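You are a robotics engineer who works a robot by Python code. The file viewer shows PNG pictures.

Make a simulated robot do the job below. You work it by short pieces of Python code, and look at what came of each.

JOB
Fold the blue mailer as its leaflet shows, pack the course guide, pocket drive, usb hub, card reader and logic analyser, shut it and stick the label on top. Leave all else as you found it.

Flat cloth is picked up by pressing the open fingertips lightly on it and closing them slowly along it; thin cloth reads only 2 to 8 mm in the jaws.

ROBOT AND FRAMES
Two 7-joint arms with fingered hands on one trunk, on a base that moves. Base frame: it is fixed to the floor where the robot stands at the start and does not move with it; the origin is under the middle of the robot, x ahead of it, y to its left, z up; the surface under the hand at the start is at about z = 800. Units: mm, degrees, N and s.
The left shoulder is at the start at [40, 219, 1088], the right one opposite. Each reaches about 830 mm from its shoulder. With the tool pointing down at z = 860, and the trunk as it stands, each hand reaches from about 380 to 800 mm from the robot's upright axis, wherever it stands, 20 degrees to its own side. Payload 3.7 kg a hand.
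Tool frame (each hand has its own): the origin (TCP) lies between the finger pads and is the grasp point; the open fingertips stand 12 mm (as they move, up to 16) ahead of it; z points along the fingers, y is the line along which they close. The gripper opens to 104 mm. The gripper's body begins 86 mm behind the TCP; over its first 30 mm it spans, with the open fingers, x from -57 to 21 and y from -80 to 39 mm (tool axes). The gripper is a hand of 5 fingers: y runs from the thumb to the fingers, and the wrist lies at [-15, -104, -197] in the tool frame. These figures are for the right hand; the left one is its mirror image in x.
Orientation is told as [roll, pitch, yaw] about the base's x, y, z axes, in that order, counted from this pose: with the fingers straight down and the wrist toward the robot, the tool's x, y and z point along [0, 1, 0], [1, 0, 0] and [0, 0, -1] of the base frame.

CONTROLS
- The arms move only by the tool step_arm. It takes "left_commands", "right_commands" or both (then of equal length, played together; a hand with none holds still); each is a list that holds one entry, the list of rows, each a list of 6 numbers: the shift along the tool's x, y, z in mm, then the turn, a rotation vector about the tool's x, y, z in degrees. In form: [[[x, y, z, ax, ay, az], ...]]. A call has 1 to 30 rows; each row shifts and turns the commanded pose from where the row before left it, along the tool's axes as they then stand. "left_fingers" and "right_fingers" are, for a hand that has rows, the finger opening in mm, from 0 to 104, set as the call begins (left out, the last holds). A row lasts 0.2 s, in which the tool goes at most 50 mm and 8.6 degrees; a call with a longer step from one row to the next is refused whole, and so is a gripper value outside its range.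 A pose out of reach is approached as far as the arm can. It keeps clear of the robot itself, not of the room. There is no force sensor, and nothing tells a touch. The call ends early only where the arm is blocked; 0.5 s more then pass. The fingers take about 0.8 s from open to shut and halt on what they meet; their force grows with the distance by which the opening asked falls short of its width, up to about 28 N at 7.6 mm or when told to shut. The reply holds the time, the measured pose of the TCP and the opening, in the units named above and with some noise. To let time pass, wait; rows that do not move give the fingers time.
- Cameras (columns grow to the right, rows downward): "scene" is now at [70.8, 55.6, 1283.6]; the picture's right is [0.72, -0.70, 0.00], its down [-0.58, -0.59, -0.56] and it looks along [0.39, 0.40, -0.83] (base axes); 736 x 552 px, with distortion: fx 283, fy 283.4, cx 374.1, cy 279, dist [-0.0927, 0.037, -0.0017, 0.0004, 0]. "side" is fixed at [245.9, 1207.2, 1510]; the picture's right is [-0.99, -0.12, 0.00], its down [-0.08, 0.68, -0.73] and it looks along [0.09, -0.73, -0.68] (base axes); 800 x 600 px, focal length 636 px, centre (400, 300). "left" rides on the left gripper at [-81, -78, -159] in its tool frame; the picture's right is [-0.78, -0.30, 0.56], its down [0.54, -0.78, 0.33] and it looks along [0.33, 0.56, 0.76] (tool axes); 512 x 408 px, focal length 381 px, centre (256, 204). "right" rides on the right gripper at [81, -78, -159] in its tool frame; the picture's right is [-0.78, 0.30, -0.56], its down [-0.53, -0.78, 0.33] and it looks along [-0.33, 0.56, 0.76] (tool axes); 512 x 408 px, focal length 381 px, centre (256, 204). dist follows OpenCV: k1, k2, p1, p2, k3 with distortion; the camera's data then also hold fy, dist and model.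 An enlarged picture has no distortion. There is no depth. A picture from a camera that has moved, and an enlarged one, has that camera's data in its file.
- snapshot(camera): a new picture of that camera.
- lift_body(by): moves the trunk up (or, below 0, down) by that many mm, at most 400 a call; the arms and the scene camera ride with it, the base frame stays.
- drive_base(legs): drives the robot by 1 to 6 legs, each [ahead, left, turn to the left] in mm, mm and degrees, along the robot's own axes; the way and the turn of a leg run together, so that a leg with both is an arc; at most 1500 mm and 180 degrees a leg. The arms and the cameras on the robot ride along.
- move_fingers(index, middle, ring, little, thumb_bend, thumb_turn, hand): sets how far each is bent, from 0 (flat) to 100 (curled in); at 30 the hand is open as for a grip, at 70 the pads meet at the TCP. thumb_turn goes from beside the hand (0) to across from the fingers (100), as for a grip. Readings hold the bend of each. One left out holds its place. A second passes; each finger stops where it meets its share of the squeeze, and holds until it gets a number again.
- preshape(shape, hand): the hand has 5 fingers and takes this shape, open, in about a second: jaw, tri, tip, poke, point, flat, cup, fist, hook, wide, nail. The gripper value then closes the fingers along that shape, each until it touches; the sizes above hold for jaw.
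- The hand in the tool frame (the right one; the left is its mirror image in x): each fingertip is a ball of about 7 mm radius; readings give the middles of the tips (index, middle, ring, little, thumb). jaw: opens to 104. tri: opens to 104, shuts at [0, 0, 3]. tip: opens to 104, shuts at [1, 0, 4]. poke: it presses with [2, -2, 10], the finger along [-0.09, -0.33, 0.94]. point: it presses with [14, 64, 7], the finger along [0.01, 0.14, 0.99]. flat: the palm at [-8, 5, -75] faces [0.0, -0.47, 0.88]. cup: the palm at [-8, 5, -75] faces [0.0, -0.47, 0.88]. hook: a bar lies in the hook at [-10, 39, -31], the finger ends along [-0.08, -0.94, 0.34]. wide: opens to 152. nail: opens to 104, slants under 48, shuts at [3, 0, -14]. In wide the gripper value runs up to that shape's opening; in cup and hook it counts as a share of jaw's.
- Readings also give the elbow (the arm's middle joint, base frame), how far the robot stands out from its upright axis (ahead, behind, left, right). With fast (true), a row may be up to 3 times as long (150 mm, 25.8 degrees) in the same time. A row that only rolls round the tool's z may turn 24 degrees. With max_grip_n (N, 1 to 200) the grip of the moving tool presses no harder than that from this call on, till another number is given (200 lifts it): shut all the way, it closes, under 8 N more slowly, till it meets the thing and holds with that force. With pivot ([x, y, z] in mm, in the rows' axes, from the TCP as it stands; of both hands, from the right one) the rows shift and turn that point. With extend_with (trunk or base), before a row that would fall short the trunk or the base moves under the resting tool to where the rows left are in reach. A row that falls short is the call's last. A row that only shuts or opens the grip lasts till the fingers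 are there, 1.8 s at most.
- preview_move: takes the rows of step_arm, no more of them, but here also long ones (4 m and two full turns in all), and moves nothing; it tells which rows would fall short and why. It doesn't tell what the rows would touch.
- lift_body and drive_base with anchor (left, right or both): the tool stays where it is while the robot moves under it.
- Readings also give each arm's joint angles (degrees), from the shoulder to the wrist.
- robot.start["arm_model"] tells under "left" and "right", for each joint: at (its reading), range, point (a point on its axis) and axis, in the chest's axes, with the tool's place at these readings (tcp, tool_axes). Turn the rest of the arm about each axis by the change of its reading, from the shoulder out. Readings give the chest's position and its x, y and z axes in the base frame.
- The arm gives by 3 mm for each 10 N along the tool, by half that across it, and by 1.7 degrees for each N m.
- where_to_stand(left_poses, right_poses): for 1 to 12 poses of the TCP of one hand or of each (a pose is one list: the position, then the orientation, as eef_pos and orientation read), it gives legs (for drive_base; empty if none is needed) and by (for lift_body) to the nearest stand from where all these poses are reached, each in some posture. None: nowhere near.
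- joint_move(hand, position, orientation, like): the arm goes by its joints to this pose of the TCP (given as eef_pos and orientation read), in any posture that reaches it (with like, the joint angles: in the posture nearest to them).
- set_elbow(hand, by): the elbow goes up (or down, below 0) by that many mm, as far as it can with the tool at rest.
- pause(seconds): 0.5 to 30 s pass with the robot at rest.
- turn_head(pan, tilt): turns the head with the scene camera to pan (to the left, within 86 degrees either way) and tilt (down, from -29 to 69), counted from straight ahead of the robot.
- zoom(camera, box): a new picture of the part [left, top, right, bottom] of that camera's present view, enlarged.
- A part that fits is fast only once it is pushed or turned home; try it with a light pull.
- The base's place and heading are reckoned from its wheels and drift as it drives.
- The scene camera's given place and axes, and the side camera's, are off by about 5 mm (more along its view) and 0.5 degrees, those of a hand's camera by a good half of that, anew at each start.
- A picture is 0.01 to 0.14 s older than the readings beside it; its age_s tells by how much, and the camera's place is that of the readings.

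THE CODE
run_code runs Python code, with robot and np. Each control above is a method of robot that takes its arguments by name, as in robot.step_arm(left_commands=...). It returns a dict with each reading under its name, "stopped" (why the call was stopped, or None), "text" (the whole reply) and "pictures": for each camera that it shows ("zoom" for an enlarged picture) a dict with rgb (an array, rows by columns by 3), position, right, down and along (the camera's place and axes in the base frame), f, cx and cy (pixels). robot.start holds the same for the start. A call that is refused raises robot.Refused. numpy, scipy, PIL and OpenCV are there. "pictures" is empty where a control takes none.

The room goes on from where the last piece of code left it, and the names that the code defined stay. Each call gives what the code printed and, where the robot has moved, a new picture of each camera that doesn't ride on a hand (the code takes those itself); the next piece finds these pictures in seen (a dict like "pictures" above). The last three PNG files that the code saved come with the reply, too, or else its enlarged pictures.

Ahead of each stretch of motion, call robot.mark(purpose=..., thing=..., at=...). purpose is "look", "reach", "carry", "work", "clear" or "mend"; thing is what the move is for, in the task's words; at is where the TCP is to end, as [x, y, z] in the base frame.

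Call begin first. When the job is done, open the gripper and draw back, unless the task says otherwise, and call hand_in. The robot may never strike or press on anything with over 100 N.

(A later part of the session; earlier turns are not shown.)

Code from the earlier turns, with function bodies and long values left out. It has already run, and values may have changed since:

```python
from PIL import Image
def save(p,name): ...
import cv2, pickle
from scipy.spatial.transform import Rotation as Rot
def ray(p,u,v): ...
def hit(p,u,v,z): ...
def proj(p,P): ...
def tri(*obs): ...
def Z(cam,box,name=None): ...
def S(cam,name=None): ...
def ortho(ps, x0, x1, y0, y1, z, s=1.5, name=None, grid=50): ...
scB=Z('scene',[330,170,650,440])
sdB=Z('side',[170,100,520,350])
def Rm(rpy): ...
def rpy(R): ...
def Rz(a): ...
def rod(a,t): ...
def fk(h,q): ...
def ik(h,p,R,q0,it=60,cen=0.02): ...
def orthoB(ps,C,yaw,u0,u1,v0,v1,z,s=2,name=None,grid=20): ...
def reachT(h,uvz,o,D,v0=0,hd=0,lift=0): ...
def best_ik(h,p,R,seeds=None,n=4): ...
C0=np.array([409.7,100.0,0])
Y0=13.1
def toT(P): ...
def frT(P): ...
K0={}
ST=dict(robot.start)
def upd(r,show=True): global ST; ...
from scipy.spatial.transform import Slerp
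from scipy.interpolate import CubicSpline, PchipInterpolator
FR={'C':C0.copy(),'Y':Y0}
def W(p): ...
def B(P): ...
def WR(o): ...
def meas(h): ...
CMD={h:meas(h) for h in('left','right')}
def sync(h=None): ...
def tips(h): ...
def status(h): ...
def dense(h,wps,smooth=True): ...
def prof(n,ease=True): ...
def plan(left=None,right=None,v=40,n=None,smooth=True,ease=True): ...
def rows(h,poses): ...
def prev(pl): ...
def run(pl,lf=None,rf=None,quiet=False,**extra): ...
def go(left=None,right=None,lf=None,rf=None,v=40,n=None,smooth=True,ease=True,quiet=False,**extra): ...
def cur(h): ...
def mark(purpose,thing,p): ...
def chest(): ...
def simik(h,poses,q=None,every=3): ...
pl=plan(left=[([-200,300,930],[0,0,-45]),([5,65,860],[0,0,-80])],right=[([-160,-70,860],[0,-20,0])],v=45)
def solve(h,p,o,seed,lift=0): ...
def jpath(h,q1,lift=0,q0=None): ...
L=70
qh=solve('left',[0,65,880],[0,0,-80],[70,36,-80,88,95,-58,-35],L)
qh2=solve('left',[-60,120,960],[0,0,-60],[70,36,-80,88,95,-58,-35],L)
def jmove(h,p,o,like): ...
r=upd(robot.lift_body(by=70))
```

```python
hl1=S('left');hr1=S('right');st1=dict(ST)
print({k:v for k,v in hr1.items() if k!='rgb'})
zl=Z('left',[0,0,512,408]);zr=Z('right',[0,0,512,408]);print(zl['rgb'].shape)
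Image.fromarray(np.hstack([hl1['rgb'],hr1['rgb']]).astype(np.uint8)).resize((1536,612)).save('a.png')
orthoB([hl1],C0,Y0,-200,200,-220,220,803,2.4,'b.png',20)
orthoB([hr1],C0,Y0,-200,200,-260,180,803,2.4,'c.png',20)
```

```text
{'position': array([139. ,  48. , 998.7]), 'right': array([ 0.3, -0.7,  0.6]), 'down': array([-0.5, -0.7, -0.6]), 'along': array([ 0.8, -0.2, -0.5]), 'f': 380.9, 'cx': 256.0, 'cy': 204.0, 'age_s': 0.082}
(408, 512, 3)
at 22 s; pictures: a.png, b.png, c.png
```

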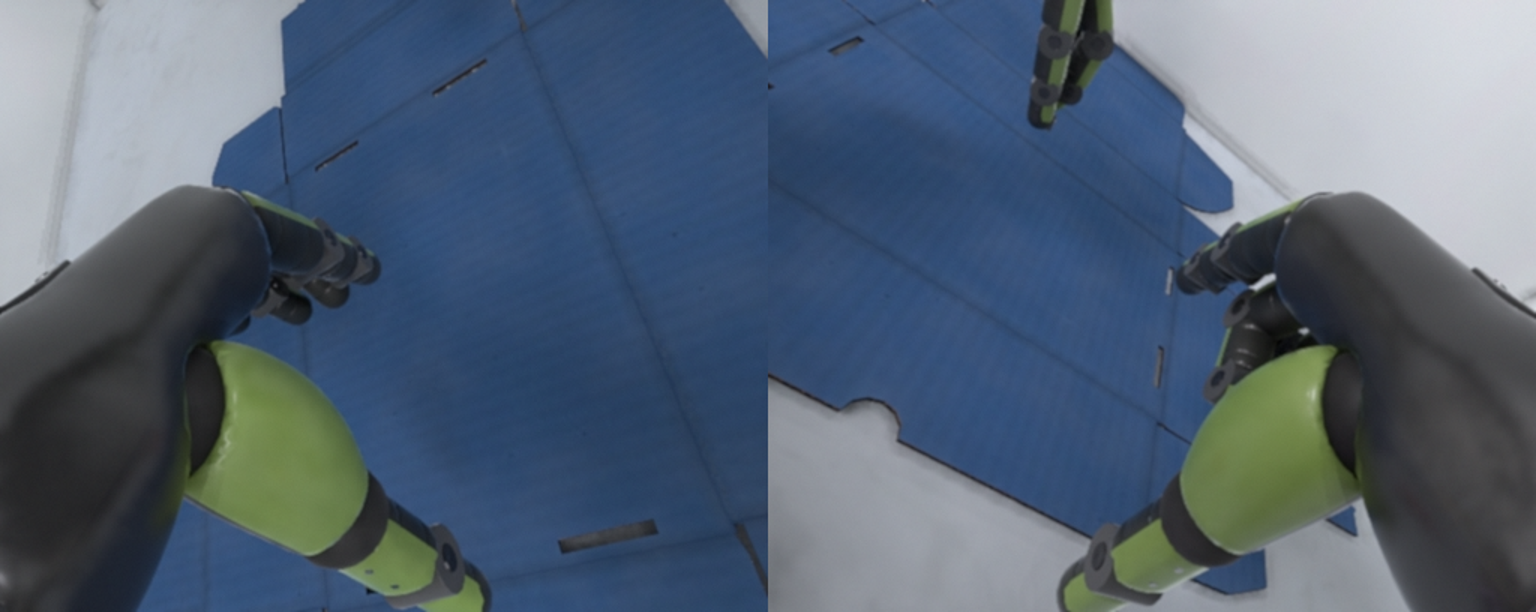

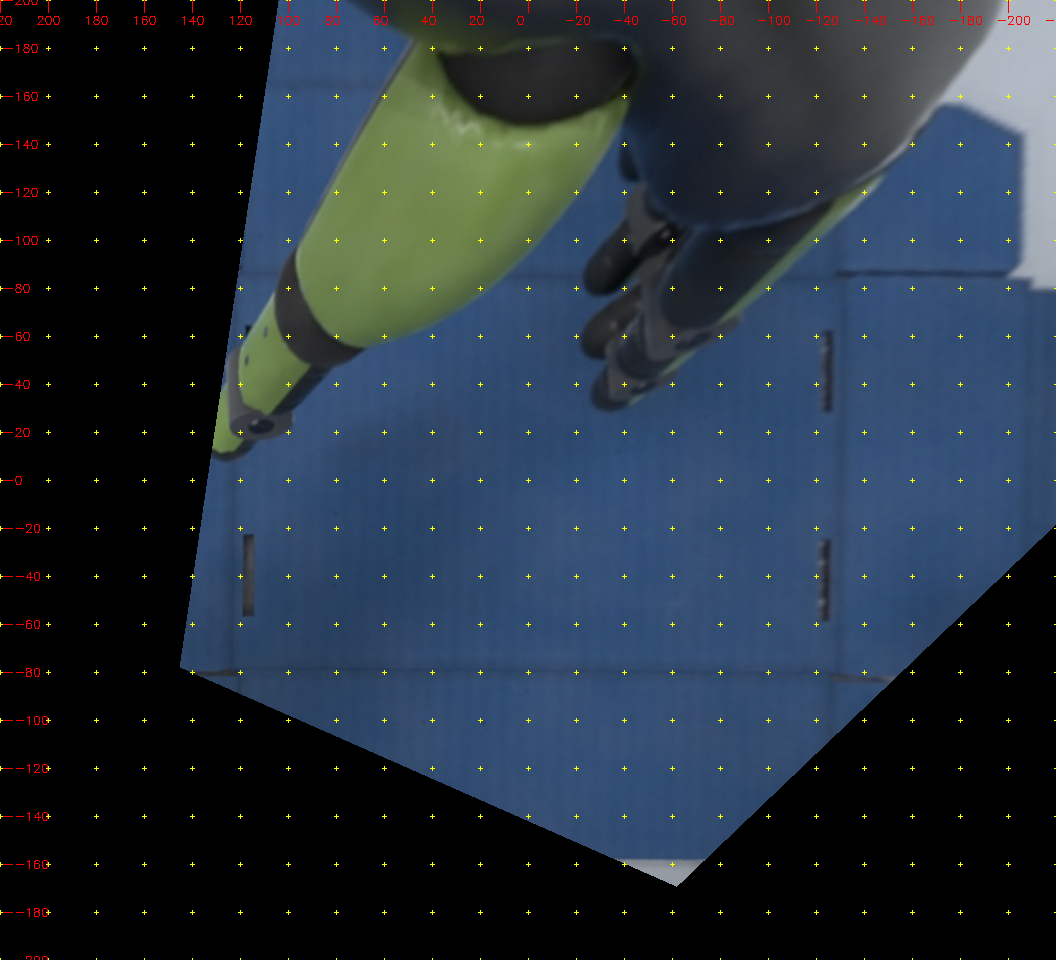

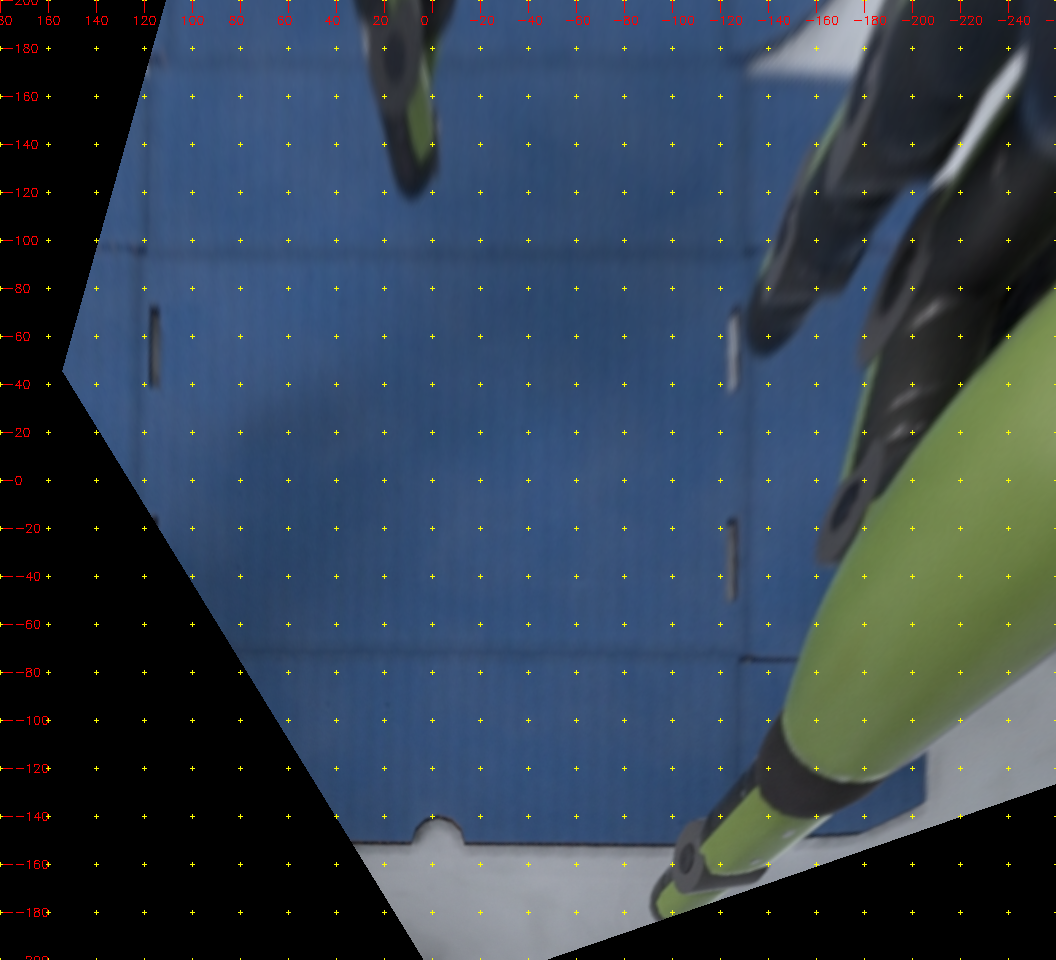

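```python
SZ={'scene':(736,552),'side':(800,600),'left':(512,408),'right':(512,408)}
def Zat(cam,P,half,name=None,base=None):
    p=base or S(cam);u,v=proj(p,P)[0];w,h=SZ[cam];hh=half*h/w
    u=min(max(u,half),w-half);v=min(max(v,hh),h-hh)
    return Z(cam,[u-half,v-hh,u+half,v+hh],name)
def wtips(h,st=None):
    st=st or ST;return np.array(st[h+'_eef_pos'])+np.array(st[h+'_fingertips'])@Rm(st[h+'_orientation']).T
def tipcrop(p,P,half=16,out=256):
    # crop of +-half mm about point P, with the 7 mm ball drawn
    uv=proj(p,P)[0];d=(P-np.array(p['position']))@np.array(p['along']);s=p['f']/d
    k=out/(2*half*s);M=np.array([[k,0,out/2-k*uv[0]],[0,k,out/2-k*uv[1]]])
    im=cv2.warpAffine(np.asarray(p['rgb']).astype(np.uint8),M,(out,out),flags=cv2.INTER_CUBIC)
    im=(255*(im/255.)**.6).astype(np.uint8)
    cv2.circle(im,(out//2,out//2),int(7*out/2/half),(255,0,0),1);cv2.drawMarker(im,(out//2,out//2),(255,0,0),cv2.MARKER_CROSS,8,1)
    return im,uv,k
TC=[]
tl,tr=wtips('left'),wtips('right');s0=K0['st'];tl0,tr0=wtips('left',s0),wtips('right',s0)
sc1=S('scene');sd1=S('side')
items=[('left',Zat('left',tl[0],45,base=hl1),tl[0]),('left',Zat('left',tl[2],45,base=hl1),tl[2]),('left',Zat('left',tl[4],45,base=hl1),tl[4]),
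('right',Zat('right',tr[0],45,base=hr1),tr[0]),('right',Zat('right',tr[4],45,base=hr1),tr[4]),('right',Zat('right',tl[0],45,base=hr1),tl[0]),
('scene',Zat('scene',tl[0],62,base=sc1),tl[0]),('scene',Zat('scene',tl[4],62,base=sc1),tl[4]),
('scene',K0['sc']['lh'],tl0[4]),('scene',K0['sc']['lh'],tl0[0]),('scene',K0['sc']['rh'],tr0[4]),
('side',K0['sd']['rh'],tr0[0]),('side',K0['sd']['rh'],tr0[4]),('side',K0['sd']['lh'],tl0[4]),('side',Zat('side',tl[4],67,base=sd1),tl[4])]
ims=[]
for i,(c,p,P) in enumerate(items):
    im,uv,k=tipcrop(p,P);cv2.putText(im,f'{i} {c}',(4,14),0,.5,(255,255,0),1);ims.append(im);TC.append((c,p,P,uv,k))
Image.fromarray(np.vstack([np.hstack(ims[i:i+5]) for i in (0,5,10)])).save('a.png')
z2=[Z('scene',b) for b in ([245,205,505,400],[245,270,385,375],[365,270,505,375],[315,205,455,310])]
orthoB(z2,C0,Y0,-200,400,-300,300,803,1.8,'b.png',20)
```

```text
at 25 s; pictures: a.png, b.png
```

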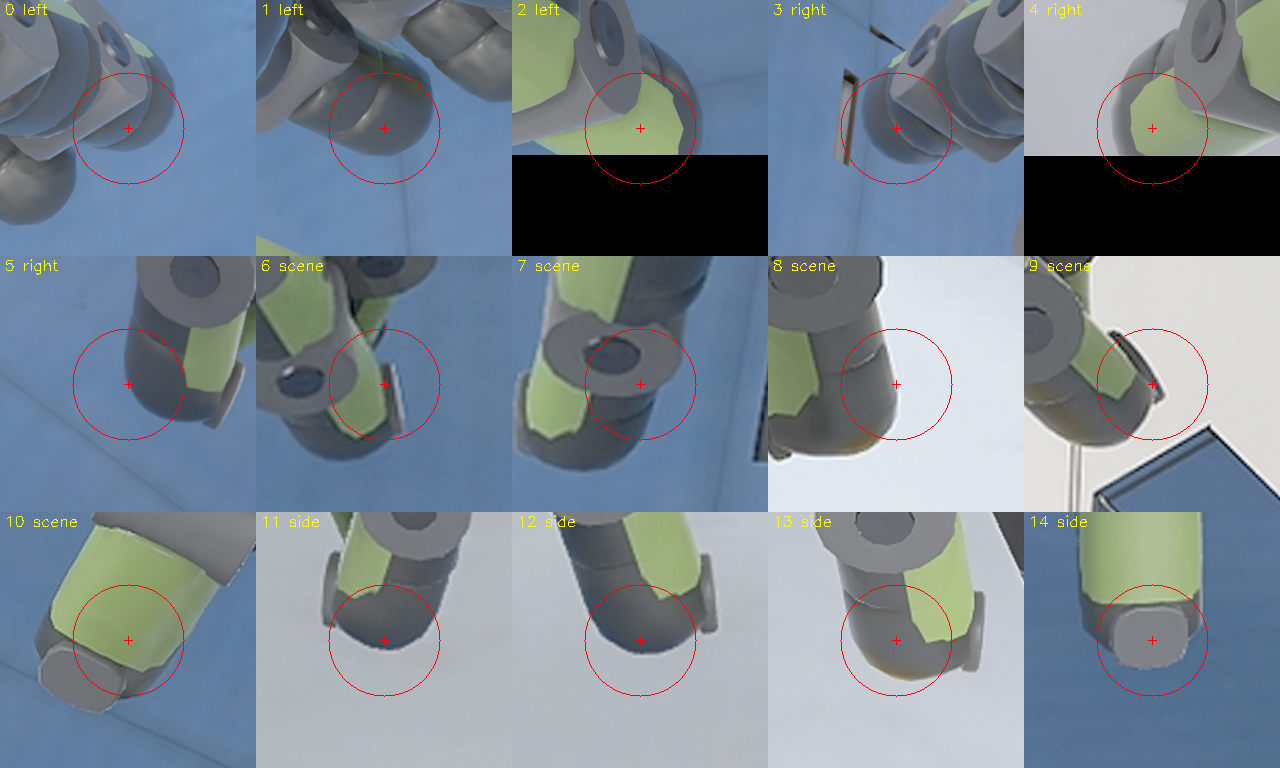

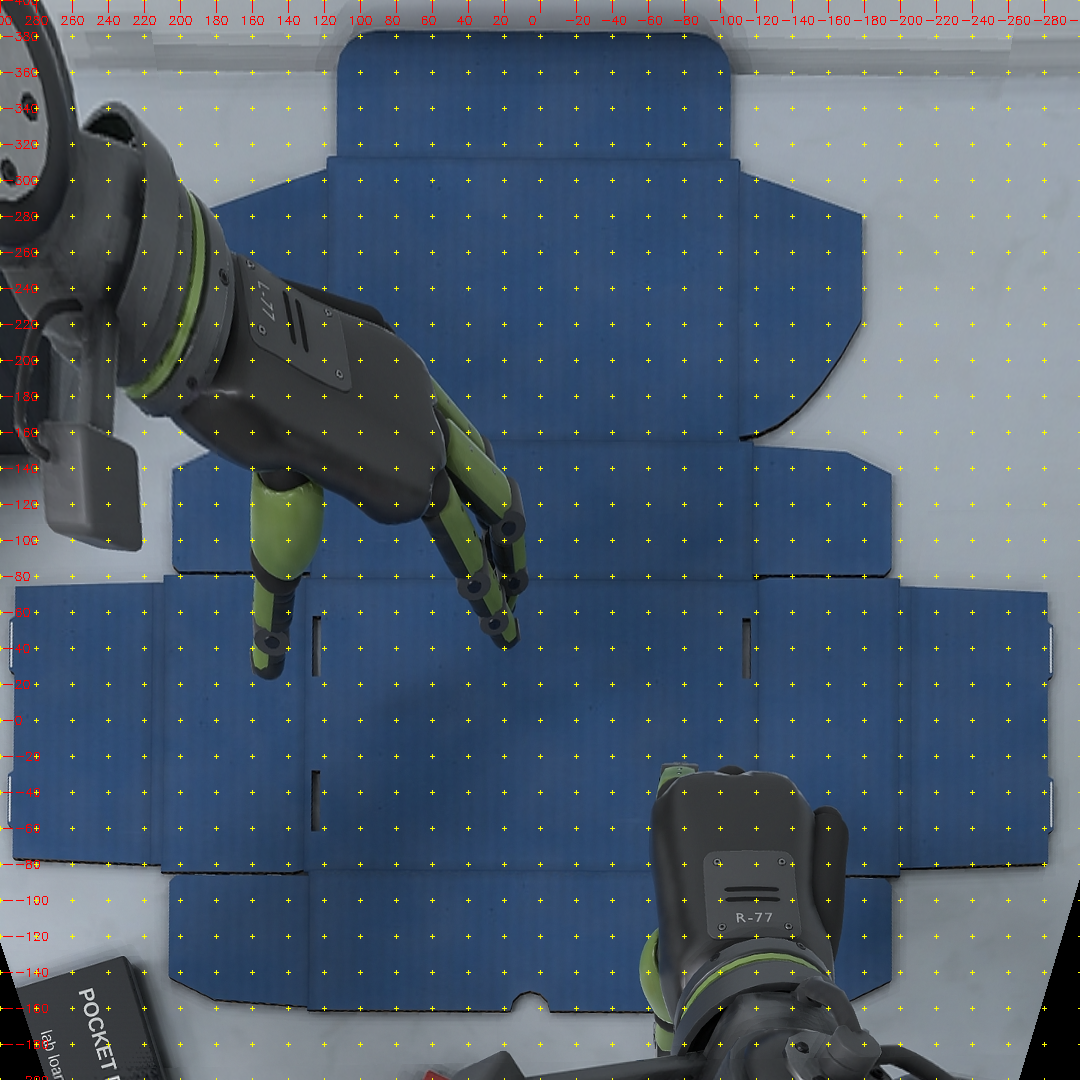

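```python
from scipy.optimize import least_squares
def corr(p,x):
    R=np.array([p['right'],p['down'],p['along']],float).T
    R2=R@Rot.from_rotvec(np.radians(x[3:])).as_matrix();q=dict(p)
    q['position']=np.array(p['position'],float)+R@x[:3];q['right'],q['down'],q['along']=R2.T;return q
tipobs={0:(121,98),1:(124,102),3:(149,110),5:(179,111),6:(87,150),7:(71,154),8:(68,141),9:(76,136),10:(97,128),11:(131,84),12:(131,82),13:(144,107),14:(117,88)}
TO=[(TC[i][0],TC[i][1],TC[i][2],TC[i][3]+(np.array(c)-128)/TC[i][4],1 if i==14 else 0) for i,c in tipobs.items()]
def fromO(p,C,u1,v1,s,d):
    return {k:proj(p,Rz(13.1)@np.array([u1-py/s,v1-px/s,803])+np.array([C[0],C[1],0]))[0] for k,(px,py) in d.items()}
VA=('scene',scB,0,fromO(scB,(412,99),420,320,2,dict(sLf=(397.5,757.5),sLn=(396.5,930),sRf=(877,759),sRn=(876.5,931.5),nL=(614,1164),nR=(656,1164.5),eRb=(1040,564),eLb=(238.5,562),iRf=(1214.5,695.5),iRn=(1214,998),iLf=(64,692),iLn=(60.5,994),wR=(1007,273),wL=(274,272),eRf=(1040,1131),eLf=(234,1127))))
VB=('side',sdB,0,fromO(sdB,(412,99),420,320,2,dict(sRf=(898.5,737.5),sRn=(897.5,926),sLn=(415.5,921),nL=(633,1158),nR=(676,1159),eRb=(1063,555),iRf=(1238.5,689),iRn=(1236,995),wR=(1032,259),wL=(289,253),eRf=(1060,1126),eLf=(251,1118),iLn=(76,983),iLf=(79,679))))
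VC=('scene',z2[0],1,fromO(z2[0],C0,400,300,1.8,dict(sLf=(316.5,646),sLn=(315.5,800.5),sRf=(746.5,648),nL=(511,1010.5),nR=(550,1011),eRb=(891.5,474),eLb=(172.5,470),iRf=(1047.5,592.5),iRn=(1047.5,864),iLf=(16,587),iLn=(13.5,858.5),wR=(862,214),eLf=(169.5,977),eRf=(891.5,982))))
VD=('left',hl1,1,fromO(hl1,C0,200,220,2.4,dict(sLn=(248.5,575),sRf=(827,371),sRn=(824,580.5),eRb=(1024,135))))
VE=('right',hr1,1,fromO(hr1,C0,200,180,2.4,dict(sLf=(154,347),sRf=(733,352),sRn=(731.5,560),nL=(413,843),nR=(464,844),eRf=(927,800))))
VS=[VA,VB,VC,VD,VE];names=list(VA[3]);cams=['scene','side','left','right']
F0=np.array([toT(hit(scB,*VA[3][k],803))[:2] for k in names])
def unp(x): return {c:x[6*i:6*i+6] for i,c in enumerate(cams)},x[24],x[25:28],x[28:].reshape(-1,2)
def odo(P,o): return Rz(o[2])@(P-C0)+C0+[o[0],o[1],0]
def resid(x):
    cc,z,o,F=unp(x);r=[]
    for c,p,P,uv,st_ in TO:
        if st_: P=Rz(-o[2])@(P-C0-[o[0],o[1],0])+C0
        d=np.linalg.norm(P-p['position']);r+=list((proj(corr(p,cc[c]),P)[0]-uv)*d/p['f']/1.0)
    for c,p,st_,ob in VS:
        q=corr(p,cc[c])
        for k,uv in ob.items():
            P=frT([*F[names.index(k)],z]);P=odo(P,o) if st_ else P
            d=np.linalg.norm(P-p['position']);r+=list((proj(q,P)[0]-uv)*d/p['f']/.6)
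    for c in cams:
        s=(4,4,7,.5,.5,.5) if c in('scene','side') else (2.5,2.5,4,.3,.3,.3);r+=list(cc[c]/s)
    r+=[(z-803)/4,o[0]/4,o[1]/4,o[2]/.5];return np.array(r)
x0=np.r_[np.zeros(24),803,0,0,0,F0.ravel()]
sol=least_squares(resid,x0);CC,zt,od,F=unp(sol.x)
np.set_printoptions(precision=2)
print(CC,zt,od,np.sqrt(np.mean(sol.fun**2)));print(sol.fun[:26]);print({k:F[i] for i,k in enumerate(names)})
print('sd',np.sqrt(np.diag(np.linalg.inv(sol.jac.T@sol.jac)))[:30])
np.set_printoptions(precision=1)
```

```text
{'scene': array([5.19, 2.56, 3.88, 0.5 , 0.04, 0.05]), 'side': array([ 0.  ,  1.52,  5.09, -0.1 , -0.01, -0.01]), 'left': array([ 0.25,  2.58,  0.27, -0.16,  0.06, -0.11]), 'right': array([-2.97,  2.62, -3.57, -0.02, -0.28,  0.01])} 802.0391915989674 [-2.36  1.16  0.08] 0.8555083328998361
[ 0.42  0.52 -0.03 -0.04  1.22 -0.27 -1.29  0.74 -0.61  0.61  0.65  0.19 -0.35 -0.52 -0.47  0.56  0.13  0.59 -0.53  0.01  0.06  0.31 -0.42 -0.45 -0.75 -0.34]
{'sLf': array([ 49.68, 116.98]), 'sLn': array([-37.02, 117.49]), 'sRf': array([  49.43, -122.54]), 'sRn': array([ -39.07, -121.51]), 'nL': array([-154.67,    9.37]), 'nR': array([-155.04,  -11.82]), 'eRb': array([ 144.95, -203.44]), 'eLb': array([148.42, 196.92]), 'iRf': array([  78.25, -289.87]), 'iRn': array([ -73.21, -288.67]), 'iLf': array([ 82.93, 283.99]), 'iLn': array([-68.52, 285.31]), 'wR': array([ 291.34, -187.81]), 'wL': array([294.39, 179.18]), 'eRf': array([-138.56, -202.12]), 'eLf': array([-135.23,  198.55])}
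sd [0.99 0.93 0.69 0.08 0.08 0.06 1.96 1.28 2.47 0.07 0.09 0.07 0.94 1.07 1.05 0.2  0.18 0.18 0.98 0.92 0.81 0.16 0.17 0.12 0.52 0.49 0.42 0.06 0.72 0.57]
at 25 s; pictures: none, as the robot has not moved
```

```python
_Z,_S=Z,S
def Z(cam,box,name=None): return corr(_Z(cam,box,name),CC[cam])
def S(cam,name=None): return corr(_S(cam,name),CC[cam])
FR['C']=frT([3.2,-0.7,0]);FR['Y']=12.72
mark('reach','blue mailer floor and front wall',[0,70,828])
pl=plan(left=[([0,70,828],[0,0,-80])],right=[([-150,-70,838],[0,-20,0])],n=5)
run(pl,lf=70,rf=36)
print(ST['right_fingertips'],ST['left_fingertips'],ST['right_bend'])
t=wtips('right')
a=Zat('side',(t[0]+t[4])/2,67,'a.png')
b=Zat('right',(t[0]+t[4])/2,110,'b.png')
```

```text
left: tcp[ -0.4  69.9 827.5] rpy[  0.   -0.1 -80.2] d(meas-cmd)[-0.4 -0.1 -0.5] dang[-0.1 -0.  -0.2] gap 69.0 q[ 63.  28. -69.  74.  91. -62. -46.] elbow[-241.  353. 1035.]
   index [  0.7  27.6 822.8] mid [ 17.1  30.3 823.4] thumb [ -7.2 111.  824.3] | tool [-6.1, 41.8, 4.8] [0.3, -41.7, 3.1]
right: tcp[-148.8  -69.1  838.9] rpy[ -0.3 -19.9  -0. ] d(meas-cmd)[1.2 0.9 0.9] dang[-0.3  0.1 -0.1] gap 36.6 q[ 32.  32. -76. 134. -18. -98.  76.] elbow[-332. -369.  924.]
   index [-129.8  -67.4  860.6] mid [-168.3  -77.5  881.7] thumb [-178.1  -67.1  844.5] | tool [1.6, 25.3, -13.9] [1.9, -25.6, -15.2]
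[[1.6, 25.3, -13.9], [-8.7, -3.7, -46.8], [-25.1, -8.0, -55.5], [-36.8, -7.7, -62.0], [1.9, -25.6, -15.2]] [[-6.1, 41.8, 4.8], [10.5, 41.9, 4.2], [27.0, 42.6, 0.4], [42.2, 40.3, -11.5], [0.3, -41.7, 3.1]] [67.0, 93.0, 95.0, 96.0, 47.0, 100.0]
at 27 s; pictures: scene, side, a.png, b.png
```

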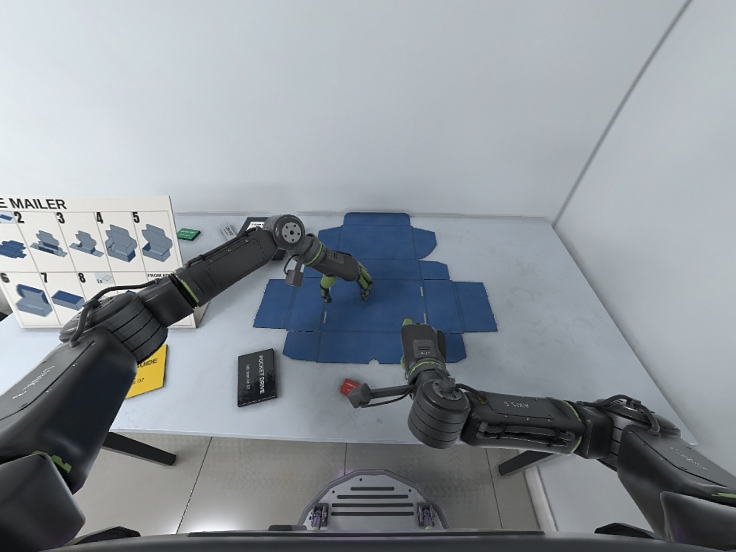

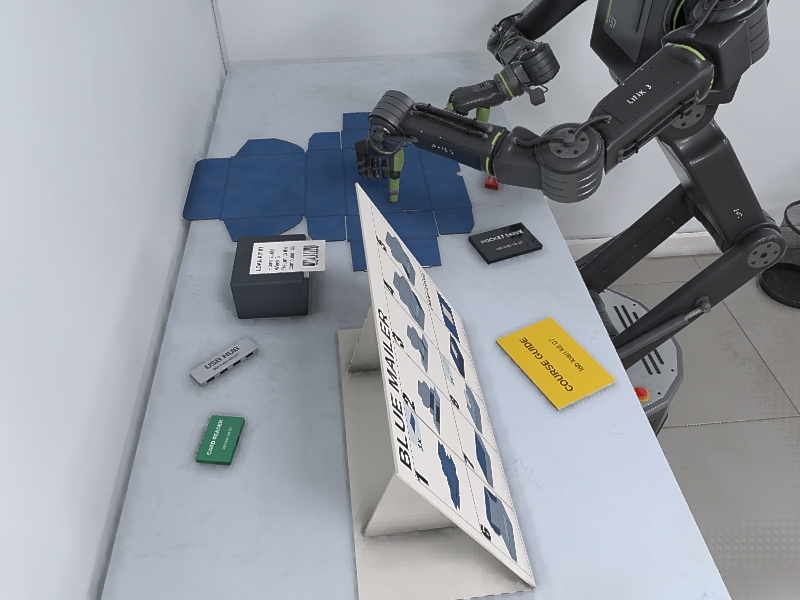

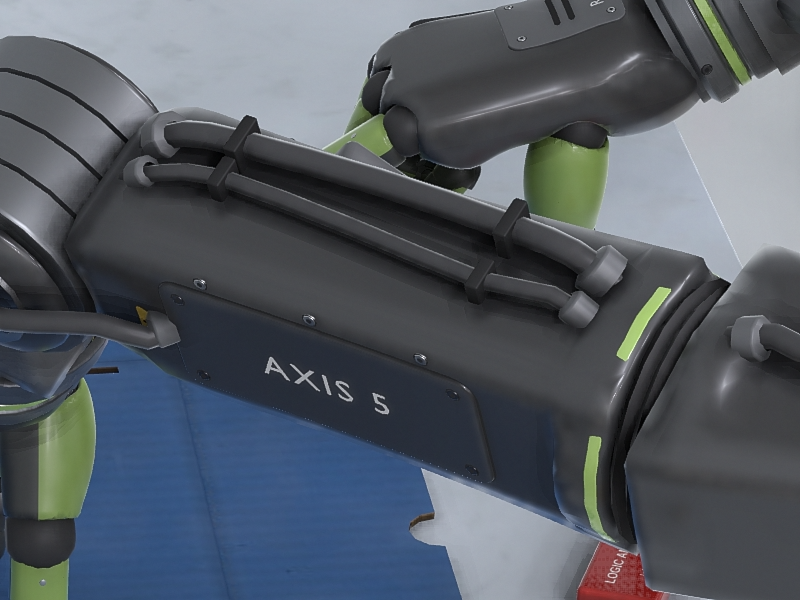

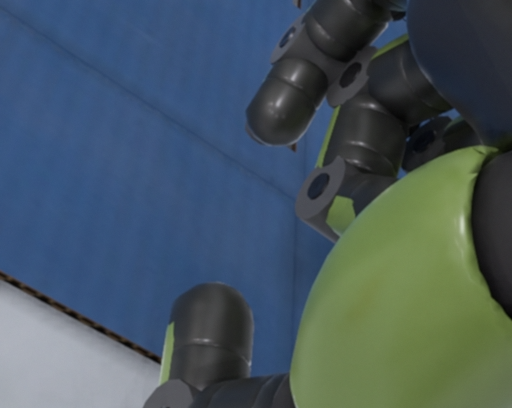

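```python
mark('reach','blue mailer floor and front wall',[-148,-70,802])
pl=plan(left=[([0,70,810.5],[0,0,-80])],right=[([-147,-70,802],[0,-20,0])],n=7)
run(pl)
t=wtips('right')
a=Zat('side',t[4],67,'a.png')
b=Zat('right',t[4],90,'b.png')
c=S('left','c.png')
```

```text
left: tcp[ -0.2  68.9 814.5] rpy[  0.3  -0.3 -80.3] d(meas-cmd)[-0.2 -1.1  4. ] dang[-0.2 -0.3 -0.3] gap 68.9 q[ 62.  27. -69.  72.  91. -61. -48.] elbow[-238.  350. 1026.]
   index [  0.8  26.6 809.9] mid [ 17.3  30.5 810.9] thumb [ -7.2 110.9 811.6] | tool [-6.1, 41.8, 4.8] [0.2, -42.6, 2.7]
right: tcp[-147.4  -68.   805.6] rpy[ -0.1 -19.6  -0.1] d(meas-cmd)[-0.4  2.   3.6] dang[-0.1  0.4 -0.2] gap 36.6 q[ 29.  33. -77. 129. -20. -93.  79.] elbow[-343. -372.  917.]
   index [-128.2  -66.4  827.2] mid [-166.6  -76.5  848.5] thumb [-176.8  -66.9  810.6] | tool [1.6, 25.3, -13.9] [1.0, -26.1, -14.6]
at 29 s; pictures: scene, side, a.png, b.png, c.png
```

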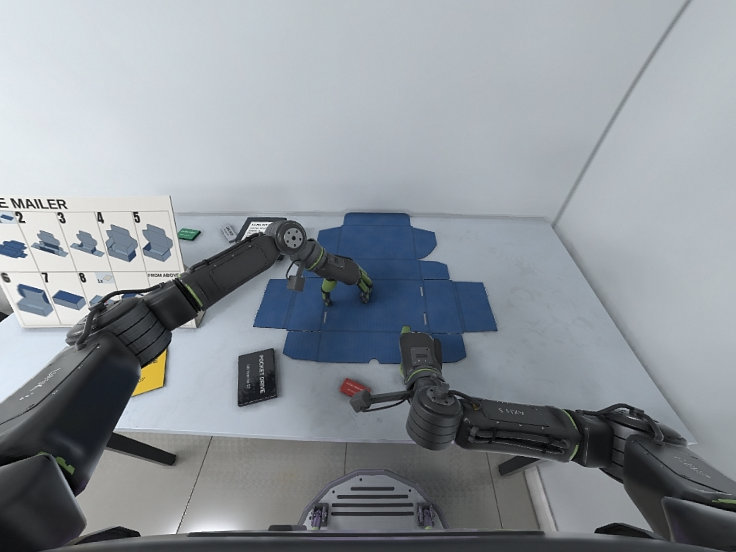

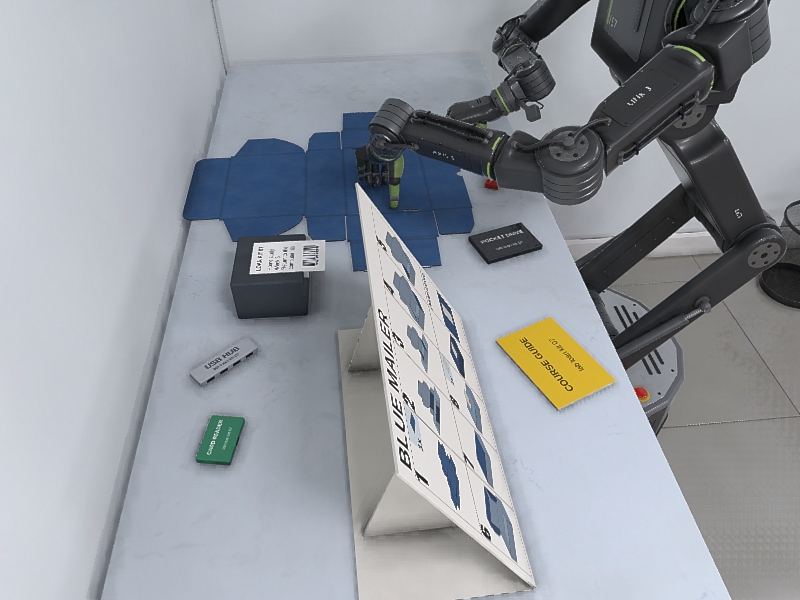

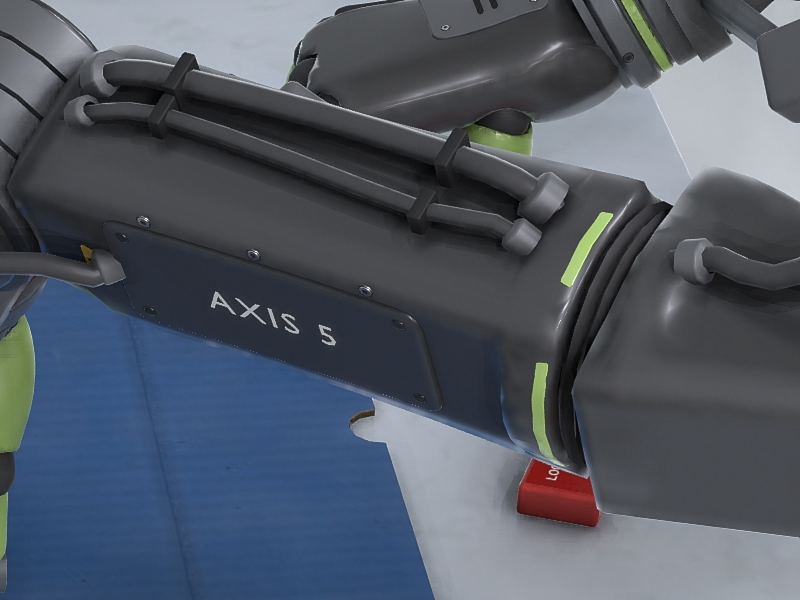

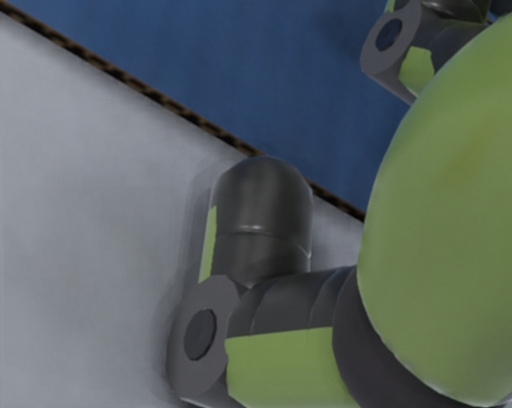

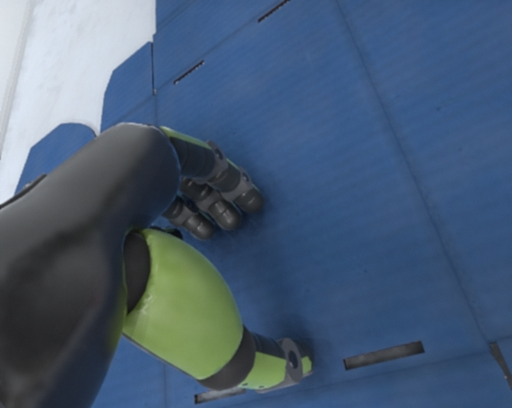

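```python
def hitplane(p,u,v,P0,n):
    o,d=ray(p,u,v);return o+d*((P0-o)@n)/(d@n)
pR,RR=meas('right');t=wtips('right')
for off in (7,9,11):
    J=hitplane(b,200,335,t[4]+RR[:,0]*off,RR[:,0]);print(off,B(J),B(t[4])-B(J),np.linalg.norm((B(t[4])-B(J))[[0,2]]))
print(proj(b,t[4]))
# reference from the open hand
p=corr(K0['sd']['rh'],CC['side']);t0=wtips('right',K0['st']);R0_=Rm(K0['st']['right_orientation']);p0=np.array(K0['st']['right_eef_pos'])
for nm,uv,off in (('IP',(514,472),9),('ball',(532,520),0),('nailtop',(561,510),4),('nailbot',(562,540),4),('MCP',(479,362),0),('DIP',(172,481),14),('PIP',(195,410),15),('iball',(160,514),6),('inailtop',(137,499),10),('inailbot',(138,528),10)):
    print(nm,R0_.T@(hitplane(p,*uv,p0+R0_[:,0]*off,R0_[:,0])-p0))
save(p,'a.png')
Zat('right',t[4],45,'b.png')
```

```text
7 [-201.7  -59.8  811.4] [24.9 -7.1 -0.8] 24.918324869559186
9 [-203.8  -57.8  814.6] [27.  -9.1 -4. ] 27.292604933605656
11 [-205.9  -55.8  817.8] [ 29.1 -11.1  -7.2] 29.970157470295877
[[256.2 204.8]]
IP [  9.  -53.7 -19.1]
ball [  0.  -58.6   0.3]
nailtop [  4.  -67.9  -5.4]
nailbot [  4.  -68.4   4.4]
MCP [  0.  -41.7 -49.1]
DIP [ 14.   51.8 -12.6]
PIP [ 15.   43.3 -36.1]
iball [ 6.  57.8  2.2]
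inailtop [10.  64.  -4.2]
inailbot [10.  64.2  5.3]
at 29 s; pictures: a.png, b.png
```

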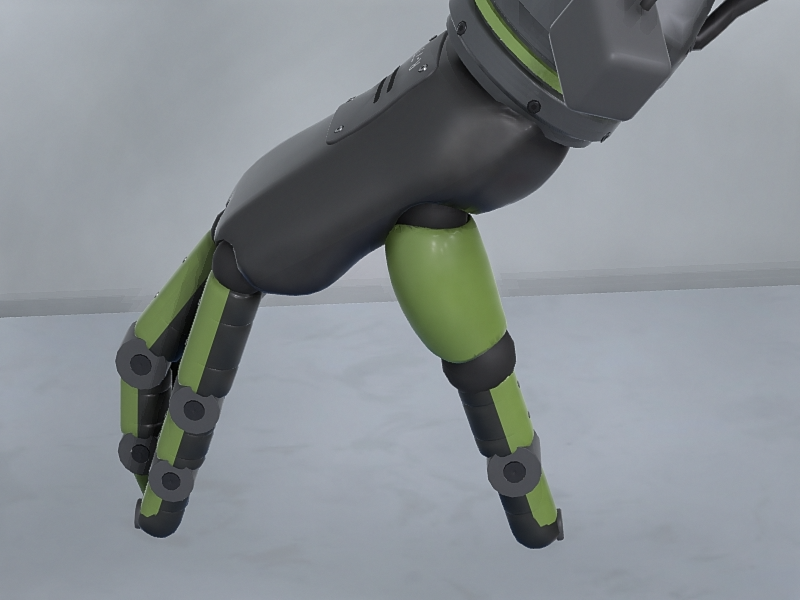

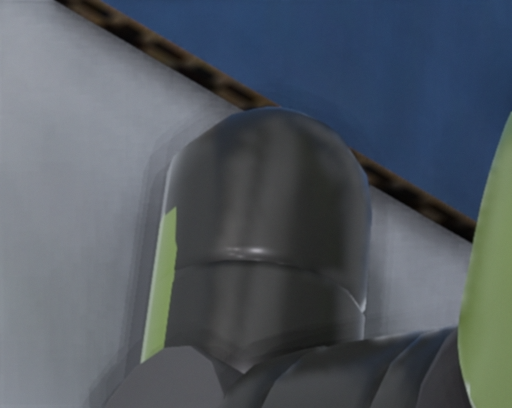

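```python
OFF={'right':np.array([1.2,.9,.9]),'left':np.array([-.4,-.1,-.5])}
def tp(h,ball,o,tv): 
    R=Rm(o) if np.shape(o)==(3,) else o
    return (np.array(ball,float)-R@np.array(tv,float)-OFF[h],o)
TH=np.array([1.9,-25.6,-15.2])
mark('work','blue mailer front wall',tp('right',[-161,-67,809.5],[0,-10,0],TH)[0])
go(right=[tp('right',[-170,-67,809.5],[0,-10,0],TH)],n=4)
Zat('right',wtips('right')[4],60,'a.png')
go(right=[tp('right',[-161,-67,809.5],[0,-10,0],TH)],n=4)
Zat('right',wtips('right')[4],60,'b.png');status('left')
```

```text
right: tcp[-144.   -68.1  799.7] rpy[  0.3 -10.1  -0. ] d(meas-cmd)[-0.7  1.7  1.6] dang[ 0.3 -0.1  0. ] gap 36.4 q[ 32.  32. -72. 127.  -6. -93.  76.] elbow[-334. -371.  924.]
   index [-121.5  -66.6  817.8] mid [-155.9  -77.   845.1] thumb [-172.4  -67.   810.3] | tool [1.6, 25.3, -13.9] [1.2, -26.1, -15.4]
right: tcp[-135.7  -70.6  799.1] rpy[  0.1 -10.    0.1] d(meas-cmd)[-1.4 -0.8  1. ] dang[0.1 0.  0.1] gap 36.6 q[ 33.  32. -72. 126.  -5. -92.  75.] elbow[-330. -370.  927.]
   index [-113.2  -69.   817.2] mid [-147.5  -79.4  844.5] thumb [-164.6  -68.2  808.5] | tool [1.6, 25.3, -13.9] [2.5, -26.8, -14.3]
left: tcp[  0.2  68.9 814.7] rpy[  0.2  -0.6 -80.1] d(meas-cmd)[ 0.2 -1.1  4.2] dang[-0.6 -0.3 -0.1] gap 69.9 q[ 62.  27. -69.  72.  91. -61. -48.] elbow[-238.  350. 1026.]
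   index [  1.4  26.6 810.3] mid [ 19.2  29.  810.6] thumb [ -6.9 110.9 811.6] | tool [-6.1, 41.8, 4.8] [0.2, -42.6, 2.7]
at 32 s; pictures: scene, side, a.png, b.png
```

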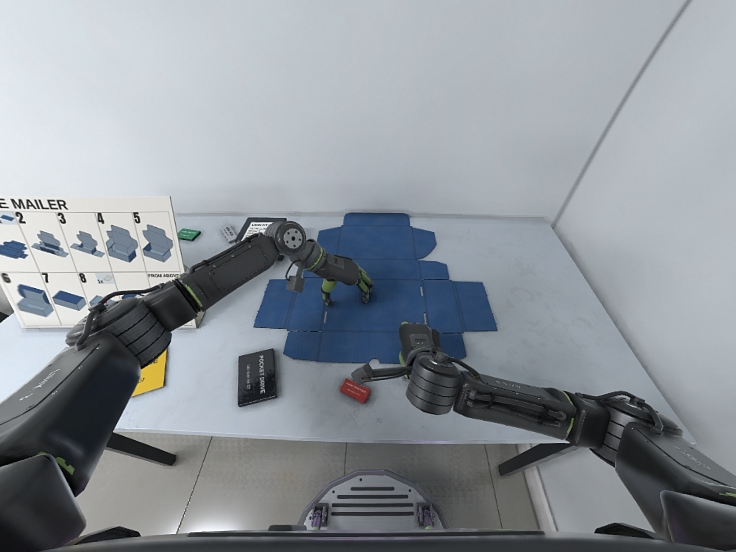

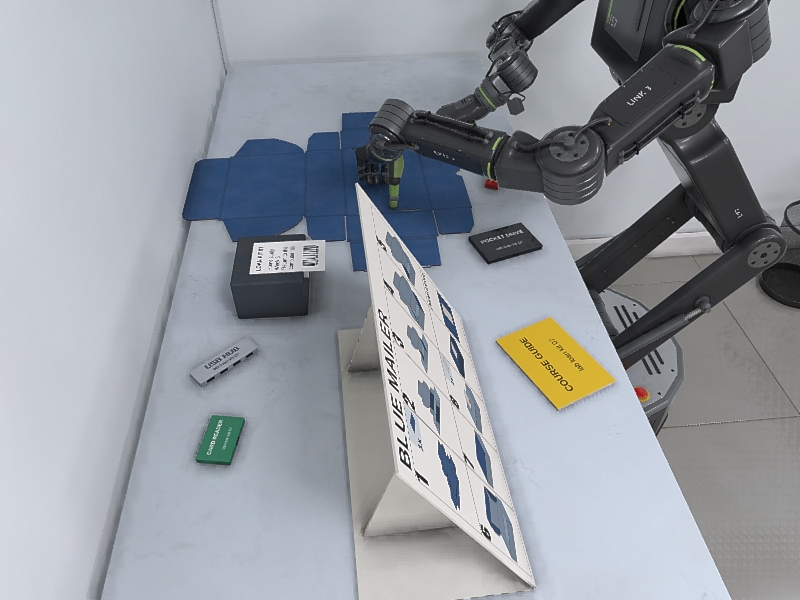

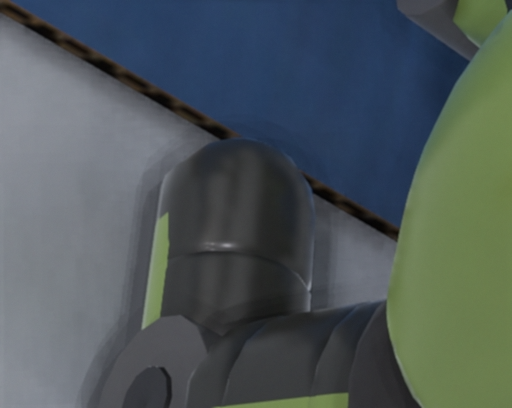

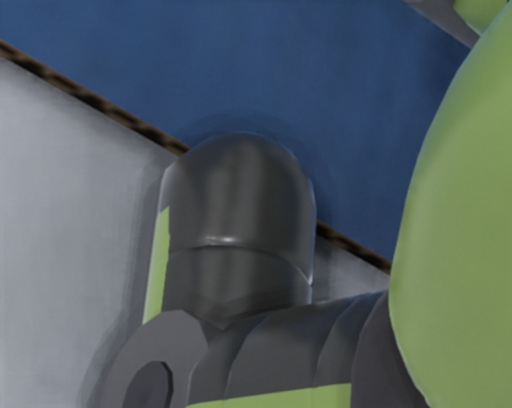

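```python
def arcF(th,r,v=-67,d=(-4.6,9)):
    t=np.radians(th);return [-81.3-r*np.cos(t)+d[0],v,801+r*np.sin(t)+d[1]]
mark('work','blue mailer front wall',tp('right',arcF(25,75.5),[0,-10,0],TH)[0])
go(right=[tp('right',arcF(a,75.5),[0,-10,0],TH) for a in (5,10,15,20,25)],n=7)
S('right','a.png');Z('scene',[245,250,505,400],'b.png')
```

```text
right: tcp[-126.2  -71.2  830.2] rpy[  0.2 -10.1  -0. ] d(meas-cmd)[ 1.4 -1.4 -0.3] dang[ 0.2 -0.1  0. ] gap 36.6 q[ 36.  31. -69. 129.   0. -97.  73.] elbow[-314. -366.  935.]
   index [-103.8  -69.6  848.3] mid [-138.1  -80.1  875.6] thumb [-155.2  -68.   841. ] | tool [1.6, 25.3, -13.9] [3.2, -26.6, -15.7]
at 34 s; pictures: scene, side, a.png, b.png
```

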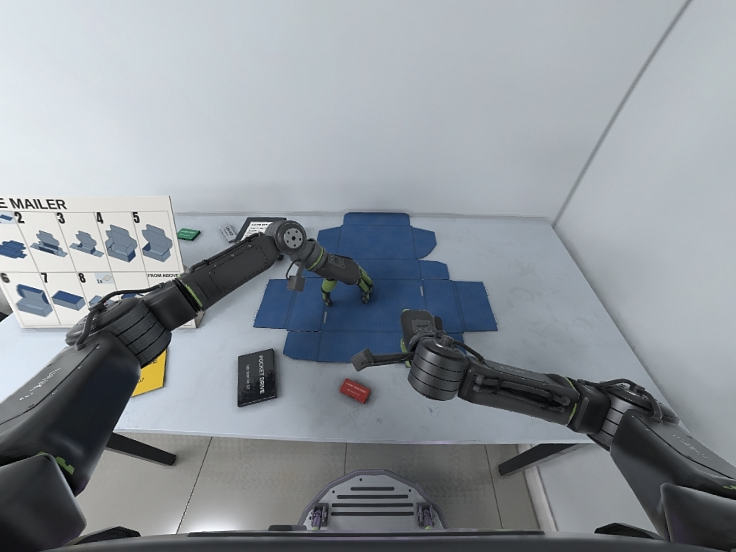

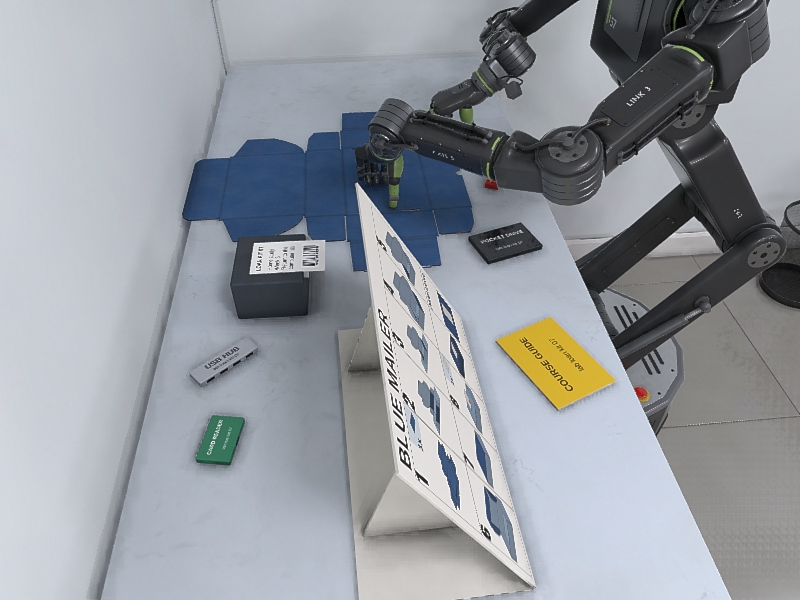

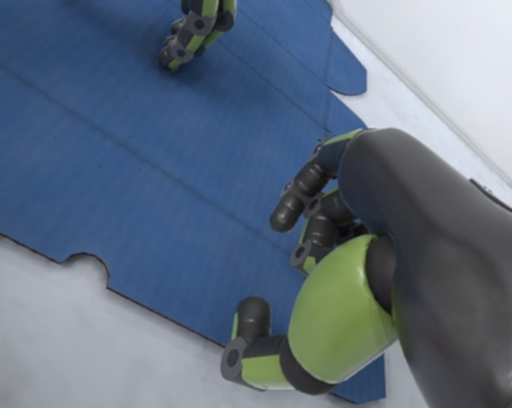

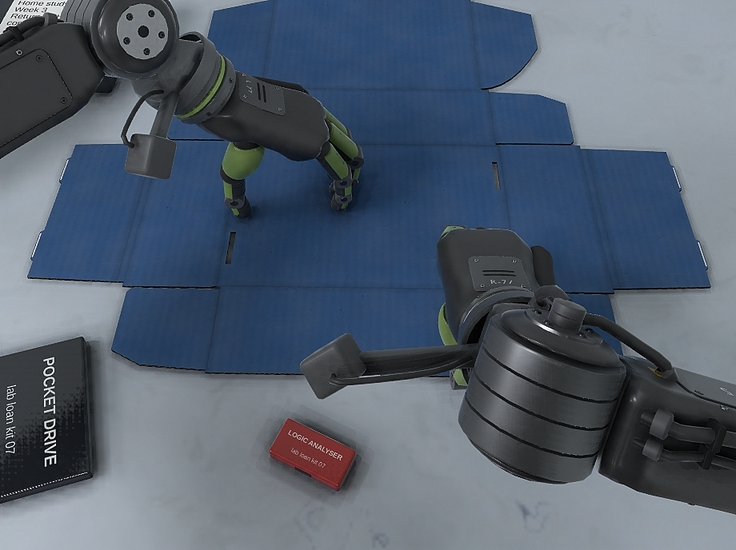

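```python
REFp=[corr(p,CC['scene']) for p in z2]
REF=orthoB(REFp,FR['C'],FR['Y'],-200,400,-320,320,803,2,None,0);REF_C=FR['C'].copy();REF_Y=FR['Y']
def boxshift(ps,pts,name=None,search=24,half=14):
    o=orthoB(ps,FR['C'],FR['Y'],-200,400,-320,320,803,2,None,0)
    g=lambda im:cv2.cvtColor(im,cv2.COLOR_RGB2GRAY).astype(np.float32)
    A,Bm=g(REF),g(o);src=[];dst=[]
    for u,v in pts:
        r,c=int((400-u)*2),int((320-v)*2);h=half*2;s=search*2
        T=A[r-h:r+h,c-h:c+h];r0,c0=max(r-h-s,0),max(c-h-s,0);I=Bm[r0:r+h+s,c0:c+h+s]
        m=cv2.matchTemplate(I,T,cv2.TM_CCOEFF_NORMED);_,sc,_,(x,y)=cv2.minMaxLoc(m)
        d=np.array([-(r0+y+h-r)/2,-(c0+x+h-c)/2]);print((u,v),d,round(sc,2))
        if sc>.8: src.append([u,v]);dst.append(np.array([u,v])+d)
    if name: orthoB(ps,FR['C'],FR['Y'],-200,400,-320,320,803,1.7,name,20)
    if len(src)>=2:
        src,dst=np.array(src,float),np.array(dst);a,b_=src-src.mean(0),dst-dst.mean(0)
        th=np.arctan2((a[:,0]*b_[:,1]-a[:,1]*b_[:,0]).sum(),(a*b_).sum());t=dst.mean(0)-Rz(np.degrees(th))[:2,:2]@src.mean(0)
        print('shift',t,'turn %.2f'%np.degrees(th));return t,np.degrees(th)
def sceneset(): return [Z('scene',b) for b in ([235,200,515,410],[245,270,385,375],[365,270,505,375],[315,205,455,310])]
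sh=boxshift(sceneset(),[(75,-289),(-75,-289),(75,289),(-75,289),(-155,0),(285,-184),(-140,200),(140,-200)],'a.png')
```

```text
(75, -289) [2. 0.] 1.0
(-75, -289) [ 2.  -0.5] 0.99
(75, 289) [0. 0.] 0.99
(-75, 289) [ 0.  -0.5] 0.99
(-155, 0) [-12.5  11.5] 0.78
(285, -184) [2.  0.5] 1.0
(-140, 200) [ 1.  -0.5] 0.99
(140, -200) [2. 0.] 1.0
shift [ 1.2 -0.3] turn 0.18
at 34 s; pictures: a.png
```

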